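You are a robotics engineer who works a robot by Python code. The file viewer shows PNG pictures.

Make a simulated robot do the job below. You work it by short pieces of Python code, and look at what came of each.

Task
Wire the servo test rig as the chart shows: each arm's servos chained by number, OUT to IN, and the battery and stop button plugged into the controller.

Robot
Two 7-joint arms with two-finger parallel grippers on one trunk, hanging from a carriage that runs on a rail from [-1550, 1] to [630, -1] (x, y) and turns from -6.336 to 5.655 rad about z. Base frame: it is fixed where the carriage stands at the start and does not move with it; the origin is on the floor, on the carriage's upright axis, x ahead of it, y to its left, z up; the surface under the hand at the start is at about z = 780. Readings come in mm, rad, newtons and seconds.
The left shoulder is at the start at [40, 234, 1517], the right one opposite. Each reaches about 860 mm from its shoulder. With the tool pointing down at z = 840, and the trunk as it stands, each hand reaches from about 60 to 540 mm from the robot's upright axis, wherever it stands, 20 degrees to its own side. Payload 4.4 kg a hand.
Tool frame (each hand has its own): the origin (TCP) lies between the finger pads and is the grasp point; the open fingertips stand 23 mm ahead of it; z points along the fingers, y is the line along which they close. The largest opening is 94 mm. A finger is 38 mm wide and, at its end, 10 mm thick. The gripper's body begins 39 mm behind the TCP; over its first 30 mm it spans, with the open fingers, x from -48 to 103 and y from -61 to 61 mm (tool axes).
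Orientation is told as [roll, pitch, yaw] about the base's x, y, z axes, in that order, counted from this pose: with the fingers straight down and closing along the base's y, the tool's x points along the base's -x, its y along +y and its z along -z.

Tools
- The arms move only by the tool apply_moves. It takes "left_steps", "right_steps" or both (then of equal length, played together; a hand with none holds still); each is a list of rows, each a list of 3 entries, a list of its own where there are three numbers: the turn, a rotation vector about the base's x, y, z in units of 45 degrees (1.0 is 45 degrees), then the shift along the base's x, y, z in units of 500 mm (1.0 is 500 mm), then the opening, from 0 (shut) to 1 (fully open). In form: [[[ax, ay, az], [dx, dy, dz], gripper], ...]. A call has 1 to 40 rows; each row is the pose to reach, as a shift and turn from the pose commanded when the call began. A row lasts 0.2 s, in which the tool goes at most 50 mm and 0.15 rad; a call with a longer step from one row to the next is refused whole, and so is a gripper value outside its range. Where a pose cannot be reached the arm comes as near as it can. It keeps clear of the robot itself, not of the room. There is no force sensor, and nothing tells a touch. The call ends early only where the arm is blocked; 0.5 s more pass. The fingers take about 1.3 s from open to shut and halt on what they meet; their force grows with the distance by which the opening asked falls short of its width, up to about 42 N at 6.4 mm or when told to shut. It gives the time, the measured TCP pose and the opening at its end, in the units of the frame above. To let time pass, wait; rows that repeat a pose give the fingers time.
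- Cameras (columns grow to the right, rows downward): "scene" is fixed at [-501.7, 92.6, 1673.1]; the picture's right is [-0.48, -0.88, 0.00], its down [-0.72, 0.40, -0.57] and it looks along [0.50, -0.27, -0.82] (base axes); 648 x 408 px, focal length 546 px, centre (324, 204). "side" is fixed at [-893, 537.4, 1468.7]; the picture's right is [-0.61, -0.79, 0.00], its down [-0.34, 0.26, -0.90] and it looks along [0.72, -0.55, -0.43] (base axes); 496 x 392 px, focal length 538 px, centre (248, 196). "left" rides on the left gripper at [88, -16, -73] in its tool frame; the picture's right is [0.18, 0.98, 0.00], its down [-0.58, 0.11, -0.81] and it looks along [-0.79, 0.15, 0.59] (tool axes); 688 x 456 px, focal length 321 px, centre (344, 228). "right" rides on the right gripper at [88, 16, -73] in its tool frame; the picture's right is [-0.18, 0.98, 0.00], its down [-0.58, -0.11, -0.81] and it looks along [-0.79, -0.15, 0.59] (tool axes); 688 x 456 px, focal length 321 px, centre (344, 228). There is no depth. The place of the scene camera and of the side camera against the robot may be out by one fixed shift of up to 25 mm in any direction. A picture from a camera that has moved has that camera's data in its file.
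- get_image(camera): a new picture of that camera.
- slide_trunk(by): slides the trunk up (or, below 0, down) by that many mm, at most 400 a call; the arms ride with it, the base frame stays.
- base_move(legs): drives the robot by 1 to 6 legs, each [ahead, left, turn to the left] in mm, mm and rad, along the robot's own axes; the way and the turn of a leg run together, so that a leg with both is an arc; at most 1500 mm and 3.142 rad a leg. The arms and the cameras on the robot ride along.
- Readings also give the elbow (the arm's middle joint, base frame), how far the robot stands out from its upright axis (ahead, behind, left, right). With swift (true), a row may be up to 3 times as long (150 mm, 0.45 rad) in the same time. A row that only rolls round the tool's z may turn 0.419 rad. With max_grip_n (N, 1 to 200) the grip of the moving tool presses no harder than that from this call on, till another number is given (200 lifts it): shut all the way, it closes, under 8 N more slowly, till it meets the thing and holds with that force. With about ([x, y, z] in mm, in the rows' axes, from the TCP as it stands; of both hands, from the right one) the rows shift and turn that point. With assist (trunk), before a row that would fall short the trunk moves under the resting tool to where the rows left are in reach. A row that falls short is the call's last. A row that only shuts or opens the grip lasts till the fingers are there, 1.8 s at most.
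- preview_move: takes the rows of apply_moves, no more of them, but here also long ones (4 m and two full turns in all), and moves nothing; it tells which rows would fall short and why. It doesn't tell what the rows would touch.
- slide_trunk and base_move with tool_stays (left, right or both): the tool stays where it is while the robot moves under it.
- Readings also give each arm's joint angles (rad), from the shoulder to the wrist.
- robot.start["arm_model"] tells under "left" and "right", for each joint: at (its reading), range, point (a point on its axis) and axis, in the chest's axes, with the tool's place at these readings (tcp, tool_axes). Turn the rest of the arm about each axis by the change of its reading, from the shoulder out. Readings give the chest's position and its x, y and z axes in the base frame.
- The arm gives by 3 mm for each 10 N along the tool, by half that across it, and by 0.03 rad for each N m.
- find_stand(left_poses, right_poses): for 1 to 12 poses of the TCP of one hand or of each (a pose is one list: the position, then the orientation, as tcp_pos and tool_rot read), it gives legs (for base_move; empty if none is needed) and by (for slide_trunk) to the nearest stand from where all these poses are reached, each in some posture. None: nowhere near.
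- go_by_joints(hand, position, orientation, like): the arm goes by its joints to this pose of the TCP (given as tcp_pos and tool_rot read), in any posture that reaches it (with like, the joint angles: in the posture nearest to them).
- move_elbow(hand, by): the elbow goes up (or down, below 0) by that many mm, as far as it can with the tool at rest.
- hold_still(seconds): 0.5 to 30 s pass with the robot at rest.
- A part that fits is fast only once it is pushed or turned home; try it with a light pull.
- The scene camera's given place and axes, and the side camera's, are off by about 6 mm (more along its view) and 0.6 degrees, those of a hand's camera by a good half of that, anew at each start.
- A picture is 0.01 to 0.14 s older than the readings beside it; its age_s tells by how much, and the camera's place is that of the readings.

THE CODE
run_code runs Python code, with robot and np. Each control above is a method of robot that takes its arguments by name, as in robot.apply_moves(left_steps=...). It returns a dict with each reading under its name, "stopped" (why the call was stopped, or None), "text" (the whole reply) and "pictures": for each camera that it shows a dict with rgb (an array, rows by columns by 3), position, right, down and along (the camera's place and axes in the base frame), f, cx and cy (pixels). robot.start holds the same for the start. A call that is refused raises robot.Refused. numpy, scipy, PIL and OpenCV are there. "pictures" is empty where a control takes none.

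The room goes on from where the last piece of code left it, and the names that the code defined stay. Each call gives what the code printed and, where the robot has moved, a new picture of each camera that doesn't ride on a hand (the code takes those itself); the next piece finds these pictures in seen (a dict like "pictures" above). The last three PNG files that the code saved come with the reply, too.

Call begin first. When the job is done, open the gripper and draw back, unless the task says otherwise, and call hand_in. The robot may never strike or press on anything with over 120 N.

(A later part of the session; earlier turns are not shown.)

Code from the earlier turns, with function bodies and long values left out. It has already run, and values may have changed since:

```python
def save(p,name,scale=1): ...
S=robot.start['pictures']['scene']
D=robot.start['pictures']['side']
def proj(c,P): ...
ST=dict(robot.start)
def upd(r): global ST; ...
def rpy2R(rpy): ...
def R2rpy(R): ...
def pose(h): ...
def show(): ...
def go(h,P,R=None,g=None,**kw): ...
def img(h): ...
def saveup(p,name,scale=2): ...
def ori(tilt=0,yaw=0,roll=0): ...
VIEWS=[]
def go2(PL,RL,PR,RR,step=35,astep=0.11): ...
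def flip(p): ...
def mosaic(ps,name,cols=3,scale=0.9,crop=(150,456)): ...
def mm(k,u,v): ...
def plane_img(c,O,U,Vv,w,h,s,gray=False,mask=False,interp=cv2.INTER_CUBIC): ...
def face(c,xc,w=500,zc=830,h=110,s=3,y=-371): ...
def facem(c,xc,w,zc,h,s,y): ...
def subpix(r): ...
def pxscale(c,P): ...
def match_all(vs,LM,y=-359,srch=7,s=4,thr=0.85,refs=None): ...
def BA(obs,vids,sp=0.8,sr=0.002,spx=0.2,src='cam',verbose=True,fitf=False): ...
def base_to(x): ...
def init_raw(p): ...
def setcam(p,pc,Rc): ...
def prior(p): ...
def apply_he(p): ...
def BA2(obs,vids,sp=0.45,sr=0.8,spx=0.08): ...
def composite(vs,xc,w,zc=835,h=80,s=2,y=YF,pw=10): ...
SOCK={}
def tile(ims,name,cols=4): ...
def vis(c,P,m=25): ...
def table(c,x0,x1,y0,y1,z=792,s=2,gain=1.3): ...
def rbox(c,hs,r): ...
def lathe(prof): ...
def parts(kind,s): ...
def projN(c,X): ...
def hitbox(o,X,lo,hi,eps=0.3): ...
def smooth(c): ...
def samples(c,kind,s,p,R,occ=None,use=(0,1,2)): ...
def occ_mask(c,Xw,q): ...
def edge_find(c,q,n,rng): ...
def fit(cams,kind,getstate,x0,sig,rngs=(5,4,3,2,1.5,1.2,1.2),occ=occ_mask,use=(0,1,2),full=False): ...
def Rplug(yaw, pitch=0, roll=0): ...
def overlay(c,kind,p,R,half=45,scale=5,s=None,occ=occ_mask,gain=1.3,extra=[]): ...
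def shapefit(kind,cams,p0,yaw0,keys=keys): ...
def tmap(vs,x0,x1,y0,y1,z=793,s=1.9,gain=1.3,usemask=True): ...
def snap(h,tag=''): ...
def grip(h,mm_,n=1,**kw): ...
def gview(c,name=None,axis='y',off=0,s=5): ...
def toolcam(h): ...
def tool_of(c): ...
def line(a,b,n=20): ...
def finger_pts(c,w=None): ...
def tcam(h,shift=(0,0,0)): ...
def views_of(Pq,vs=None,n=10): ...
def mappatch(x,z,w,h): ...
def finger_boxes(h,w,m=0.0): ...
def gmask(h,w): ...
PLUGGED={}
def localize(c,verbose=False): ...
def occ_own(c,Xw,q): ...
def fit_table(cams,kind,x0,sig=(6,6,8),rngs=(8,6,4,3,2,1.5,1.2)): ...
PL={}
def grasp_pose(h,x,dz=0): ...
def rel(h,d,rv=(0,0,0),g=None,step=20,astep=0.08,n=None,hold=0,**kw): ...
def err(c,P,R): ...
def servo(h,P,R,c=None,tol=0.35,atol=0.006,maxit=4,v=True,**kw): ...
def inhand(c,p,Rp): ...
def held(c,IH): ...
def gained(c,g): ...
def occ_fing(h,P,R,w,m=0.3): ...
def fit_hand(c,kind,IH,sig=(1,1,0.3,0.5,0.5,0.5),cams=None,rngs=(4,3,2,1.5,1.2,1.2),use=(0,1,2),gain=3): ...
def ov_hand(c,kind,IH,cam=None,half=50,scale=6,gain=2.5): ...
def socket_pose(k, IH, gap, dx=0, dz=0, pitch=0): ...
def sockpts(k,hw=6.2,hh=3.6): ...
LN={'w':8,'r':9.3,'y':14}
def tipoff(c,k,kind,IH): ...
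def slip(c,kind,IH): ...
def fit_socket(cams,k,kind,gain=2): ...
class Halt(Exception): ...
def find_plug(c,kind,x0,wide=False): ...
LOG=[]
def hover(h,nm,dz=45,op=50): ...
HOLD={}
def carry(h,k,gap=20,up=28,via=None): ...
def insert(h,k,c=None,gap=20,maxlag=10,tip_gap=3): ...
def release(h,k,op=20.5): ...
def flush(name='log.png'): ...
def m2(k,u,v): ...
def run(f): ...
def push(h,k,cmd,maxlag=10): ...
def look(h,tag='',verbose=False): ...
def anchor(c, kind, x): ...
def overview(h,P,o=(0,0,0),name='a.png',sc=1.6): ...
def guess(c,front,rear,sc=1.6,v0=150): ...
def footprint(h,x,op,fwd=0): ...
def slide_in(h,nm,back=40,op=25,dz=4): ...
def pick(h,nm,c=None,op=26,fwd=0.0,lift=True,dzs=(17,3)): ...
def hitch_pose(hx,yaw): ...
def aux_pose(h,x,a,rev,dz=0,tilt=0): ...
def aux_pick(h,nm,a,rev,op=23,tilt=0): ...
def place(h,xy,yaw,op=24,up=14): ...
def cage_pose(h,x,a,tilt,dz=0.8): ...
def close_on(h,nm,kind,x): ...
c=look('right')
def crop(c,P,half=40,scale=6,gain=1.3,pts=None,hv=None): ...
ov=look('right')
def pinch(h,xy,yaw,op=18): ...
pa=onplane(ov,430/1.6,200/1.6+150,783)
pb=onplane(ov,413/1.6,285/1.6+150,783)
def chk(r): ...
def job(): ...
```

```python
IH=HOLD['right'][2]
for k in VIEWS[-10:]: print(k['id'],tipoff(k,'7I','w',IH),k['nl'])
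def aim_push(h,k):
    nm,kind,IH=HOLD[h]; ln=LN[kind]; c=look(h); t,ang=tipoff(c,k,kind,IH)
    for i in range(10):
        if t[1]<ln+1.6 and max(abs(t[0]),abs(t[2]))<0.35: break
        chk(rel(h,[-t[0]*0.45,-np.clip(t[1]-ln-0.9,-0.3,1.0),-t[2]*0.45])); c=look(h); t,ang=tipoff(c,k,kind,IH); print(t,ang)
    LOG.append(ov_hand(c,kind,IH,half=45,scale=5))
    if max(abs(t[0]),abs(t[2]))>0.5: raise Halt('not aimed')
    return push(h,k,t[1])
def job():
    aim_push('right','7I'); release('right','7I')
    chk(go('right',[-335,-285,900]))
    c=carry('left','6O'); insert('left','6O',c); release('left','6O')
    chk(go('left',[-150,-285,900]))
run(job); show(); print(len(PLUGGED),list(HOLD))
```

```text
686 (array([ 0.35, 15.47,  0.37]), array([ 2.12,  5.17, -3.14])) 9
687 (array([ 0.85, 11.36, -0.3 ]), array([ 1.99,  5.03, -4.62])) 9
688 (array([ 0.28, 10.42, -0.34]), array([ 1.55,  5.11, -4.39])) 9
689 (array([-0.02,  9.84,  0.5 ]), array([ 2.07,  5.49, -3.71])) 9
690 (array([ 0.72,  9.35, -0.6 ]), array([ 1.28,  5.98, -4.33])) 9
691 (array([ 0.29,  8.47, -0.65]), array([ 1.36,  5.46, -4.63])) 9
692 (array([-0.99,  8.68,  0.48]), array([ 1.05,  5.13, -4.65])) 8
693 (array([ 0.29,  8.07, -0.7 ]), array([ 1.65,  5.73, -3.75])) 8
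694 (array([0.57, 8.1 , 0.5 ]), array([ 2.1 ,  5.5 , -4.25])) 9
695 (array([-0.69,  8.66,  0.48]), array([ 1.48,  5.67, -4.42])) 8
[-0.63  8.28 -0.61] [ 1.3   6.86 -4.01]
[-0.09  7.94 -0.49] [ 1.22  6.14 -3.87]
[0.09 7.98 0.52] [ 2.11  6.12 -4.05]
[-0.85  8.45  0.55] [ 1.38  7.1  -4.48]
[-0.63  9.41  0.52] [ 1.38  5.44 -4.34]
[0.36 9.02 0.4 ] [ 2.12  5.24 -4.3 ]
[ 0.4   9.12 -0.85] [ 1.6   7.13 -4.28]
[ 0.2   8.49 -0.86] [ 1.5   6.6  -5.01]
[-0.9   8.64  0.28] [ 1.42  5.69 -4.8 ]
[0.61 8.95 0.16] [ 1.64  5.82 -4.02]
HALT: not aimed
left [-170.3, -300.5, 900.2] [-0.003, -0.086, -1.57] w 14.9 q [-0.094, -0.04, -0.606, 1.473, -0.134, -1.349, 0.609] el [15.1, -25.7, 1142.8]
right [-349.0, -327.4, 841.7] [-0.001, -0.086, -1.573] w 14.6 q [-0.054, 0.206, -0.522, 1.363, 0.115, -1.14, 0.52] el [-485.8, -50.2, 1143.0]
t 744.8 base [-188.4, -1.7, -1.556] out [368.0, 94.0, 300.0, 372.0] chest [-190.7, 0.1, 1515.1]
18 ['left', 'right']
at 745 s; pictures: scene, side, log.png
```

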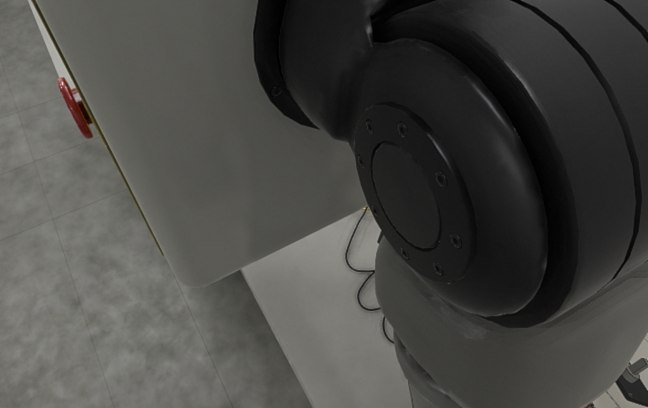

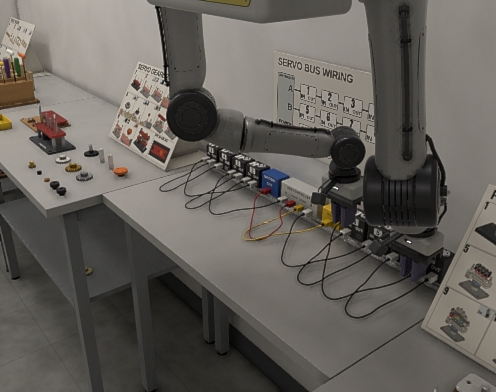

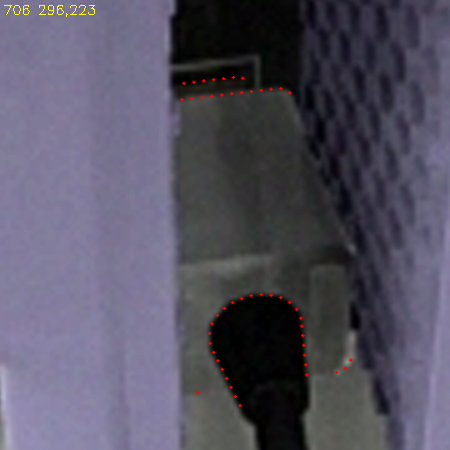

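```python
def job():
    h='right'; c=look(h); t,_=tipoff(c,'7I','w',HOLD[h][2]); cmd=t[1]
    chk(rel(h,[0,-1.6,0])); cmd-=1.6; c=look(h); print(tipoff(c,'7I','w',HOLD[h][2]))
    push(h,'7I',cmd); release('right','7I')
    chk(go('right',[-335,-285,900]))
    c=carry('left','6O'); insert('left','6O',c); release('left','6O')
    chk(go('left',[-150,-285,900]))
run(job); show(); print(len(PLUGGED),list(HOLD))
```

```text
(array([ 0.92,  7.92, -0.14]), array([ 1.18,  7.62, -4.7 ]))
push gap/lag 6.9/1.0 6.1/1.7 5.4/2.6 5.2/3.9 4.4/4.5 3.8/5.5 1.3/4.5 0.3/5.0 -0.5/5.7 -0.9/6.8 -0.9/8.3 | t [-0.41 -0.86 -0.41] [ 0.57 16.64 -4.11] slip 0.03
after light pull gap -0.92
seated 7I [-0.2  -0.43  0.01  0.12 -0.18  0.01] rms 0.18 good 1.00
carry 6O slip [ 0.04 -0.2   0.    0.17] rms 0.32 good 0.93 nl 22
aim 6O [0.43 8.45 0.23] [-1.44 -3.79  0.2 ] nl 12 it 7
push gap/lag 7.9/0.9 7.4/1.9 6.2/2.3 5.6/3.1 4.7/3.7 4.5/5.0 4.0/6.0 0.8/4.3 -0.5/4.6 -0.5/6.1 -0.5/7.5 | t [ 0.01 -0.53 -0.15] [-0.61  9.56 -0.73] slip -0.03
after light pull gap -0.50
seated 6O [-0.17 -0.38  0.01  0.07  0.72 -0.05] rms 0.20 good 0.98
left [-151.5, -286.0, 900.1] [-0.003, -0.084, -1.578] w 49.9 q [-0.134, 0.01, -0.606, 1.541, -0.115, -1.356, 0.599] el [28.6, -8.3, 1139.8]
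right [-334.2, -285.9, 897.8] [0.002, -0.085, -1.575] w 49.5 q [-0.178, 0.251, -0.543, 1.672, 0.072, -1.319, 0.59] el [-502.7, -5.5, 1151.1]
t 771.7 base [-188.4, -1.7, -1.556] out [333.0, 94.0, 303.0, 387.0] chest [-190.4, 0.6, 1515.7]
20 []
at 772 s; pictures: scene, side, log.png
```

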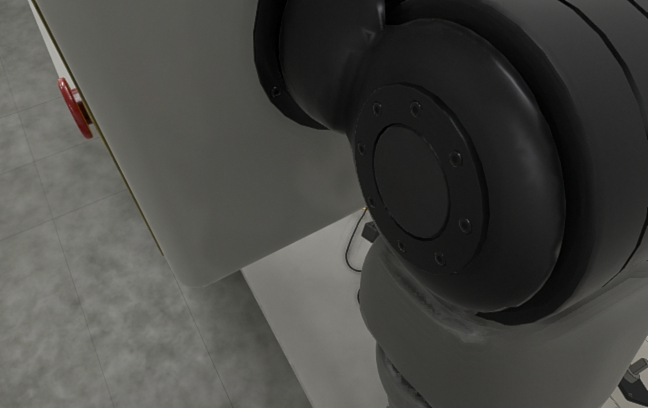

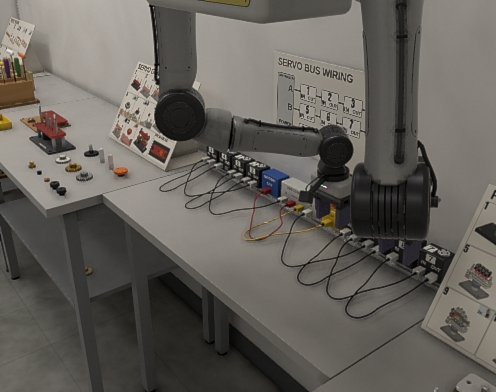

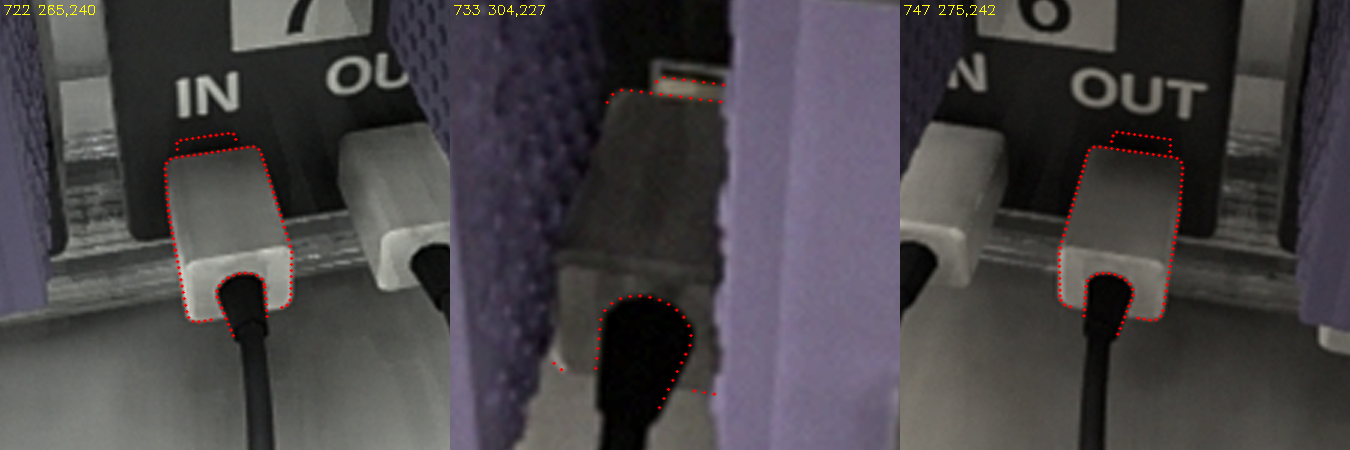

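```python
FIN=[]
def job():
    chk(go2([-60,-270,885],ori(5),[-320,-270,885],ori(5))); grip('left',94); grip('right',94)
    for bx in (-190,-120,-50,20,90,160,230,290):
        if bx!=-190: chk(base_to(bx))
        FIN.append(look('left')); FIN.append(look('right'))
run(job)
tiles=[]
for k in sorted(SOCK,key=lambda k:-SOCK[k][0]):
    kind=PLUGGED[k]; P=SOCK[k]+[0,14,0]
    vs=sorted([c for c in FIN if c['nl']>=4 and vis(c,P,24)],key=lambda c:abs(c['position'][0]-P[0]))[:2]
    x,q=fit_socket(vs,k,kind); print(k,'gap %.2f'%x[1],'yaw %.1f pitch %.1f'%(x[3],x[4]),'rms %.2f good %.2f'%(q['rms'],q['good']),len(vs))
    tiles.append(crop(vs[0],SOCK[k]+[0,8,4],45,2,1.5))
tile(tiles,'t.png',10)
```

```text
3I gap -0.55 yaw -0.5 pitch 1.1 rms 0.27 good 0.89 2
3O gap -0.40 yaw -0.2 pitch 0.6 rms 0.24 good 0.94 2
4I gap -0.51 yaw -0.1 pitch 0.9 rms 0.27 good 0.98 2
1I gap -0.48 yaw 0.1 pitch 0.7 rms 0.27 good 0.96 2
1O gap -0.67 yaw -0.1 pitch 0.8 rms 0.26 good 0.96 2
2I gap -0.48 yaw 0.0 pitch 0.7 rms 0.29 good 0.96 2
2O gap -0.69 yaw -0.3 pitch 1.1 rms 0.24 good 0.99 2
BAT gap -0.66 yaw 0.5 pitch 0.7 rms 0.44 good 0.84 2
A gap -0.38 yaw -0.0 pitch 0.6 rms 0.26 good 0.91 2
PWR gap -0.58 yaw -0.2 pitch 0.2 rms 0.31 good 0.93 2
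STP gap -0.36 yaw 0.2 pitch 0.2 rms 0.30 good 0.86 2
B gap -0.52 yaw 0.5 pitch 0.7 rms 0.31 good 0.93 2
BTN gap -0.25 yaw 0.1 pitch 0.3 rms 0.42 good 0.86 2
6I gap -0.37 yaw 0.1 pitch 0.3 rms 0.30 good 0.95 2
6O gap -0.37 yaw 0.4 pitch 0.4 rms 0.22 good 0.99 2
5I gap -0.33 yaw -0.4 pitch 0.5 rms 0.24 good 0.96 2
5O gap -0.45 yaw 0.3 pitch 0.3 rms 0.25 good 0.98 2
8I gap -0.32 yaw 0.1 pitch 0.5 rms 0.25 good 1.00 2
7I gap -0.20 yaw 0.3 pitch -0.5 rms 0.31 good 0.93 2
7O gap -0.30 yaw 0.4 pitch 0.2 rms 0.31 good 0.89 2
at 784 s; pictures: scene, side, t.png
```

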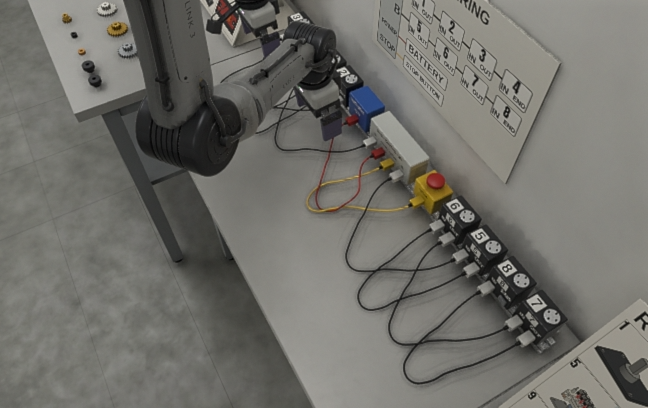

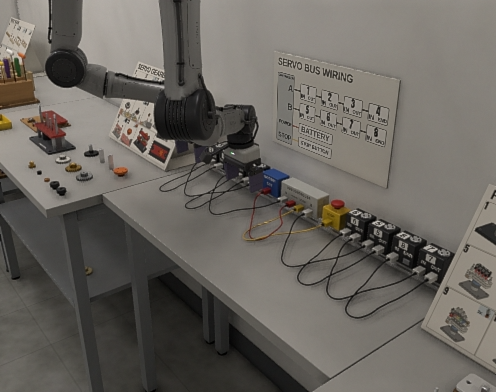

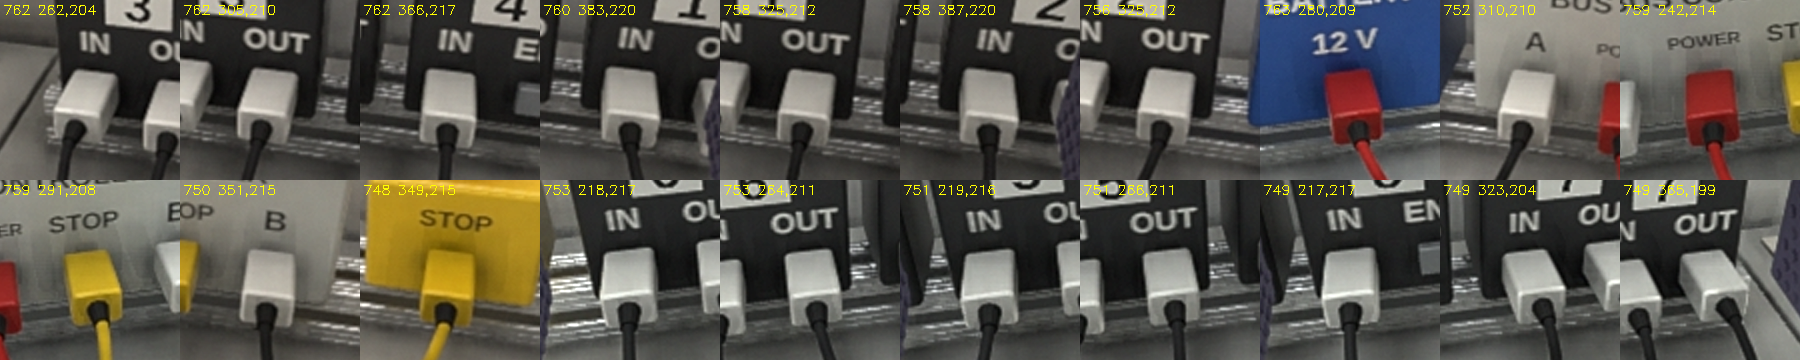

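```python
def job():
    chk(go2([400,-150,960],ori(10),[150,-150,960],ori(10)))
    chk(go2([440,-130,1080],ori(15),[140,-130,1080],ori(15)))
    chk(base_to(480))
run(job); upd(robot.hold_still(seconds=3)); show()
s1=robot.get_image(camera='scene')['pictures']['scene']; d1=robot.get_image(camera='side')['pictures']['side']
save(s1,'final.png',3)
df=lambda a,b: np.clip(np.abs(a['rgb'].astype(int)-b['rgb'].astype(int))*3,0,255).astype(np.uint8)
save(np.hstack([df(s1,S)[:392],df(d1,D)]),'diff.png',1.6)
```

```text
left [629.0, -132.2, 1078.6] [0.003, -0.26, -1.571] w 94.3 q [-0.695, 0.342, -0.579, 2.457, -0.288, -1.494, 0.613] el [821.0, 173.1, 1223.0]
right [331.0, -129.7, 1080.0] [0.002, -0.263, -1.573] w 93.8 q [-0.688, 0.4, -0.62, 2.468, -0.293, -1.496, 0.71] el [112.5, 159.7, 1225.3]
t 792.7 base [478.8, 0.4, -1.554] out [207.0, 250.0, 420.0, 441.0] chest [479.6, -0.1, 1514.6]
at 793 s; pictures: scene, side, final.png, diff.png
```

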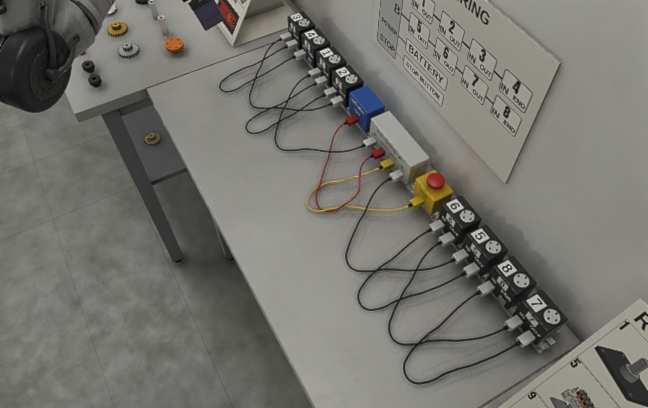

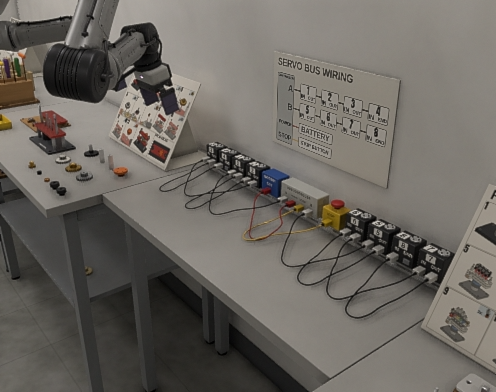

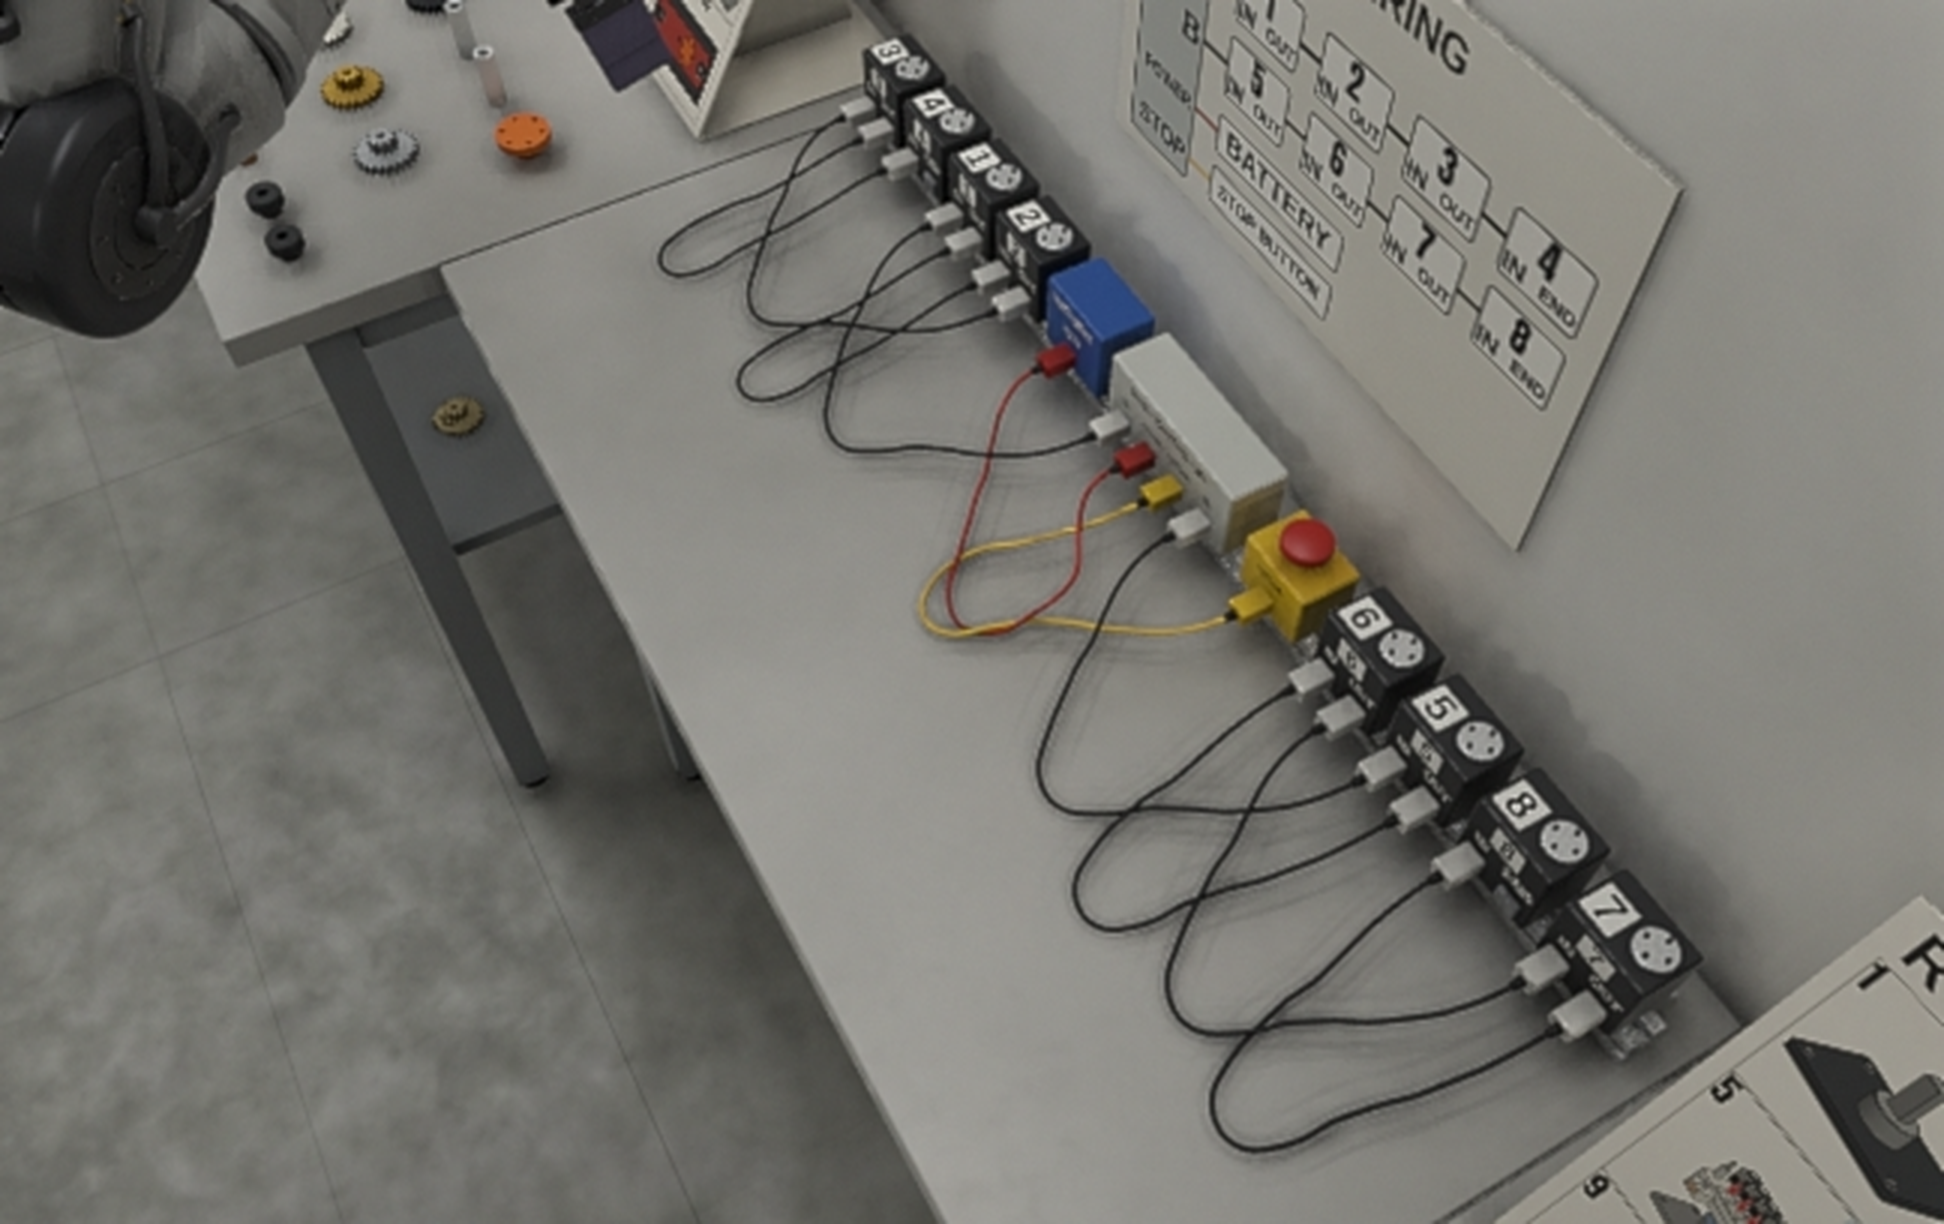

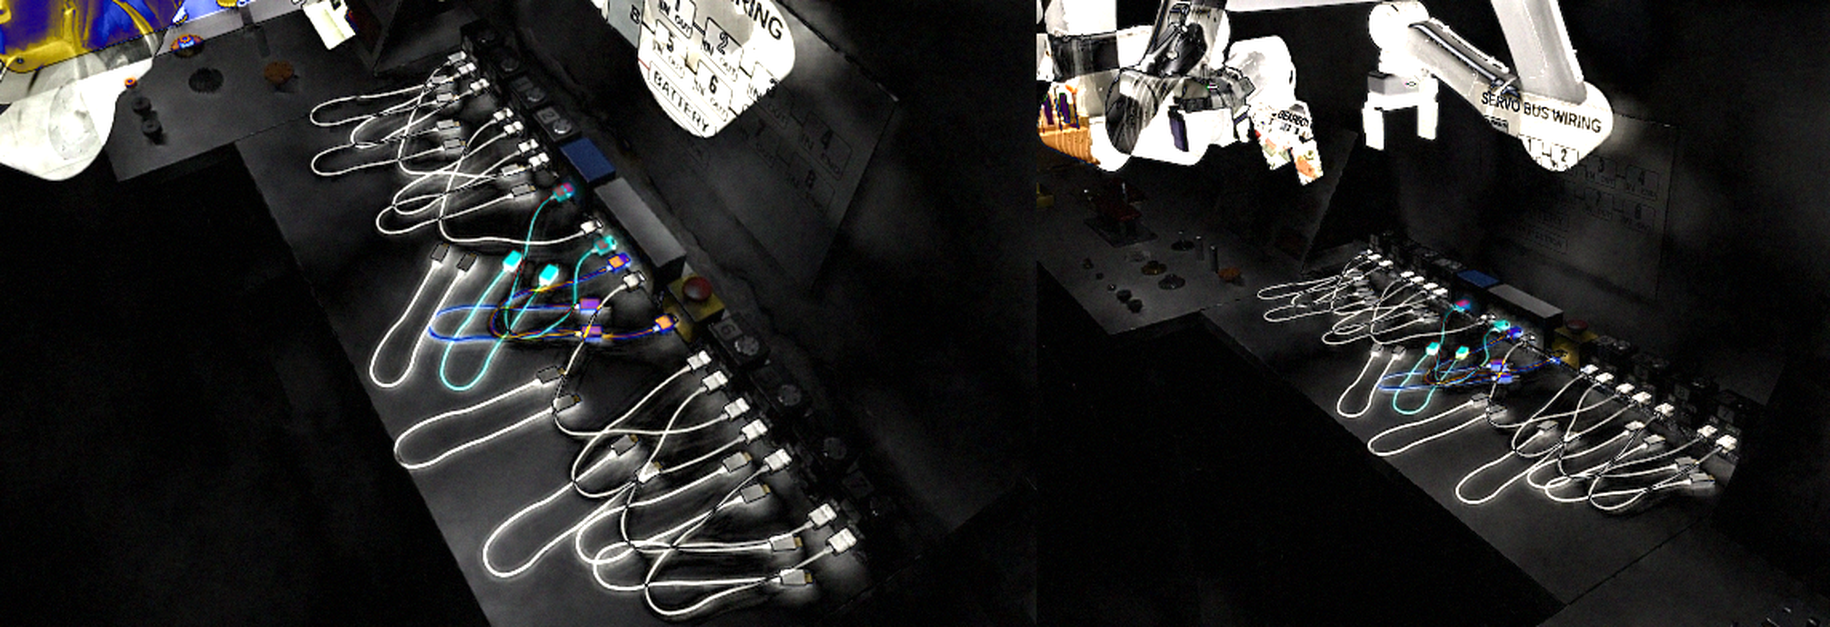

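Request:
hand_in()

```text
Handed in.
```

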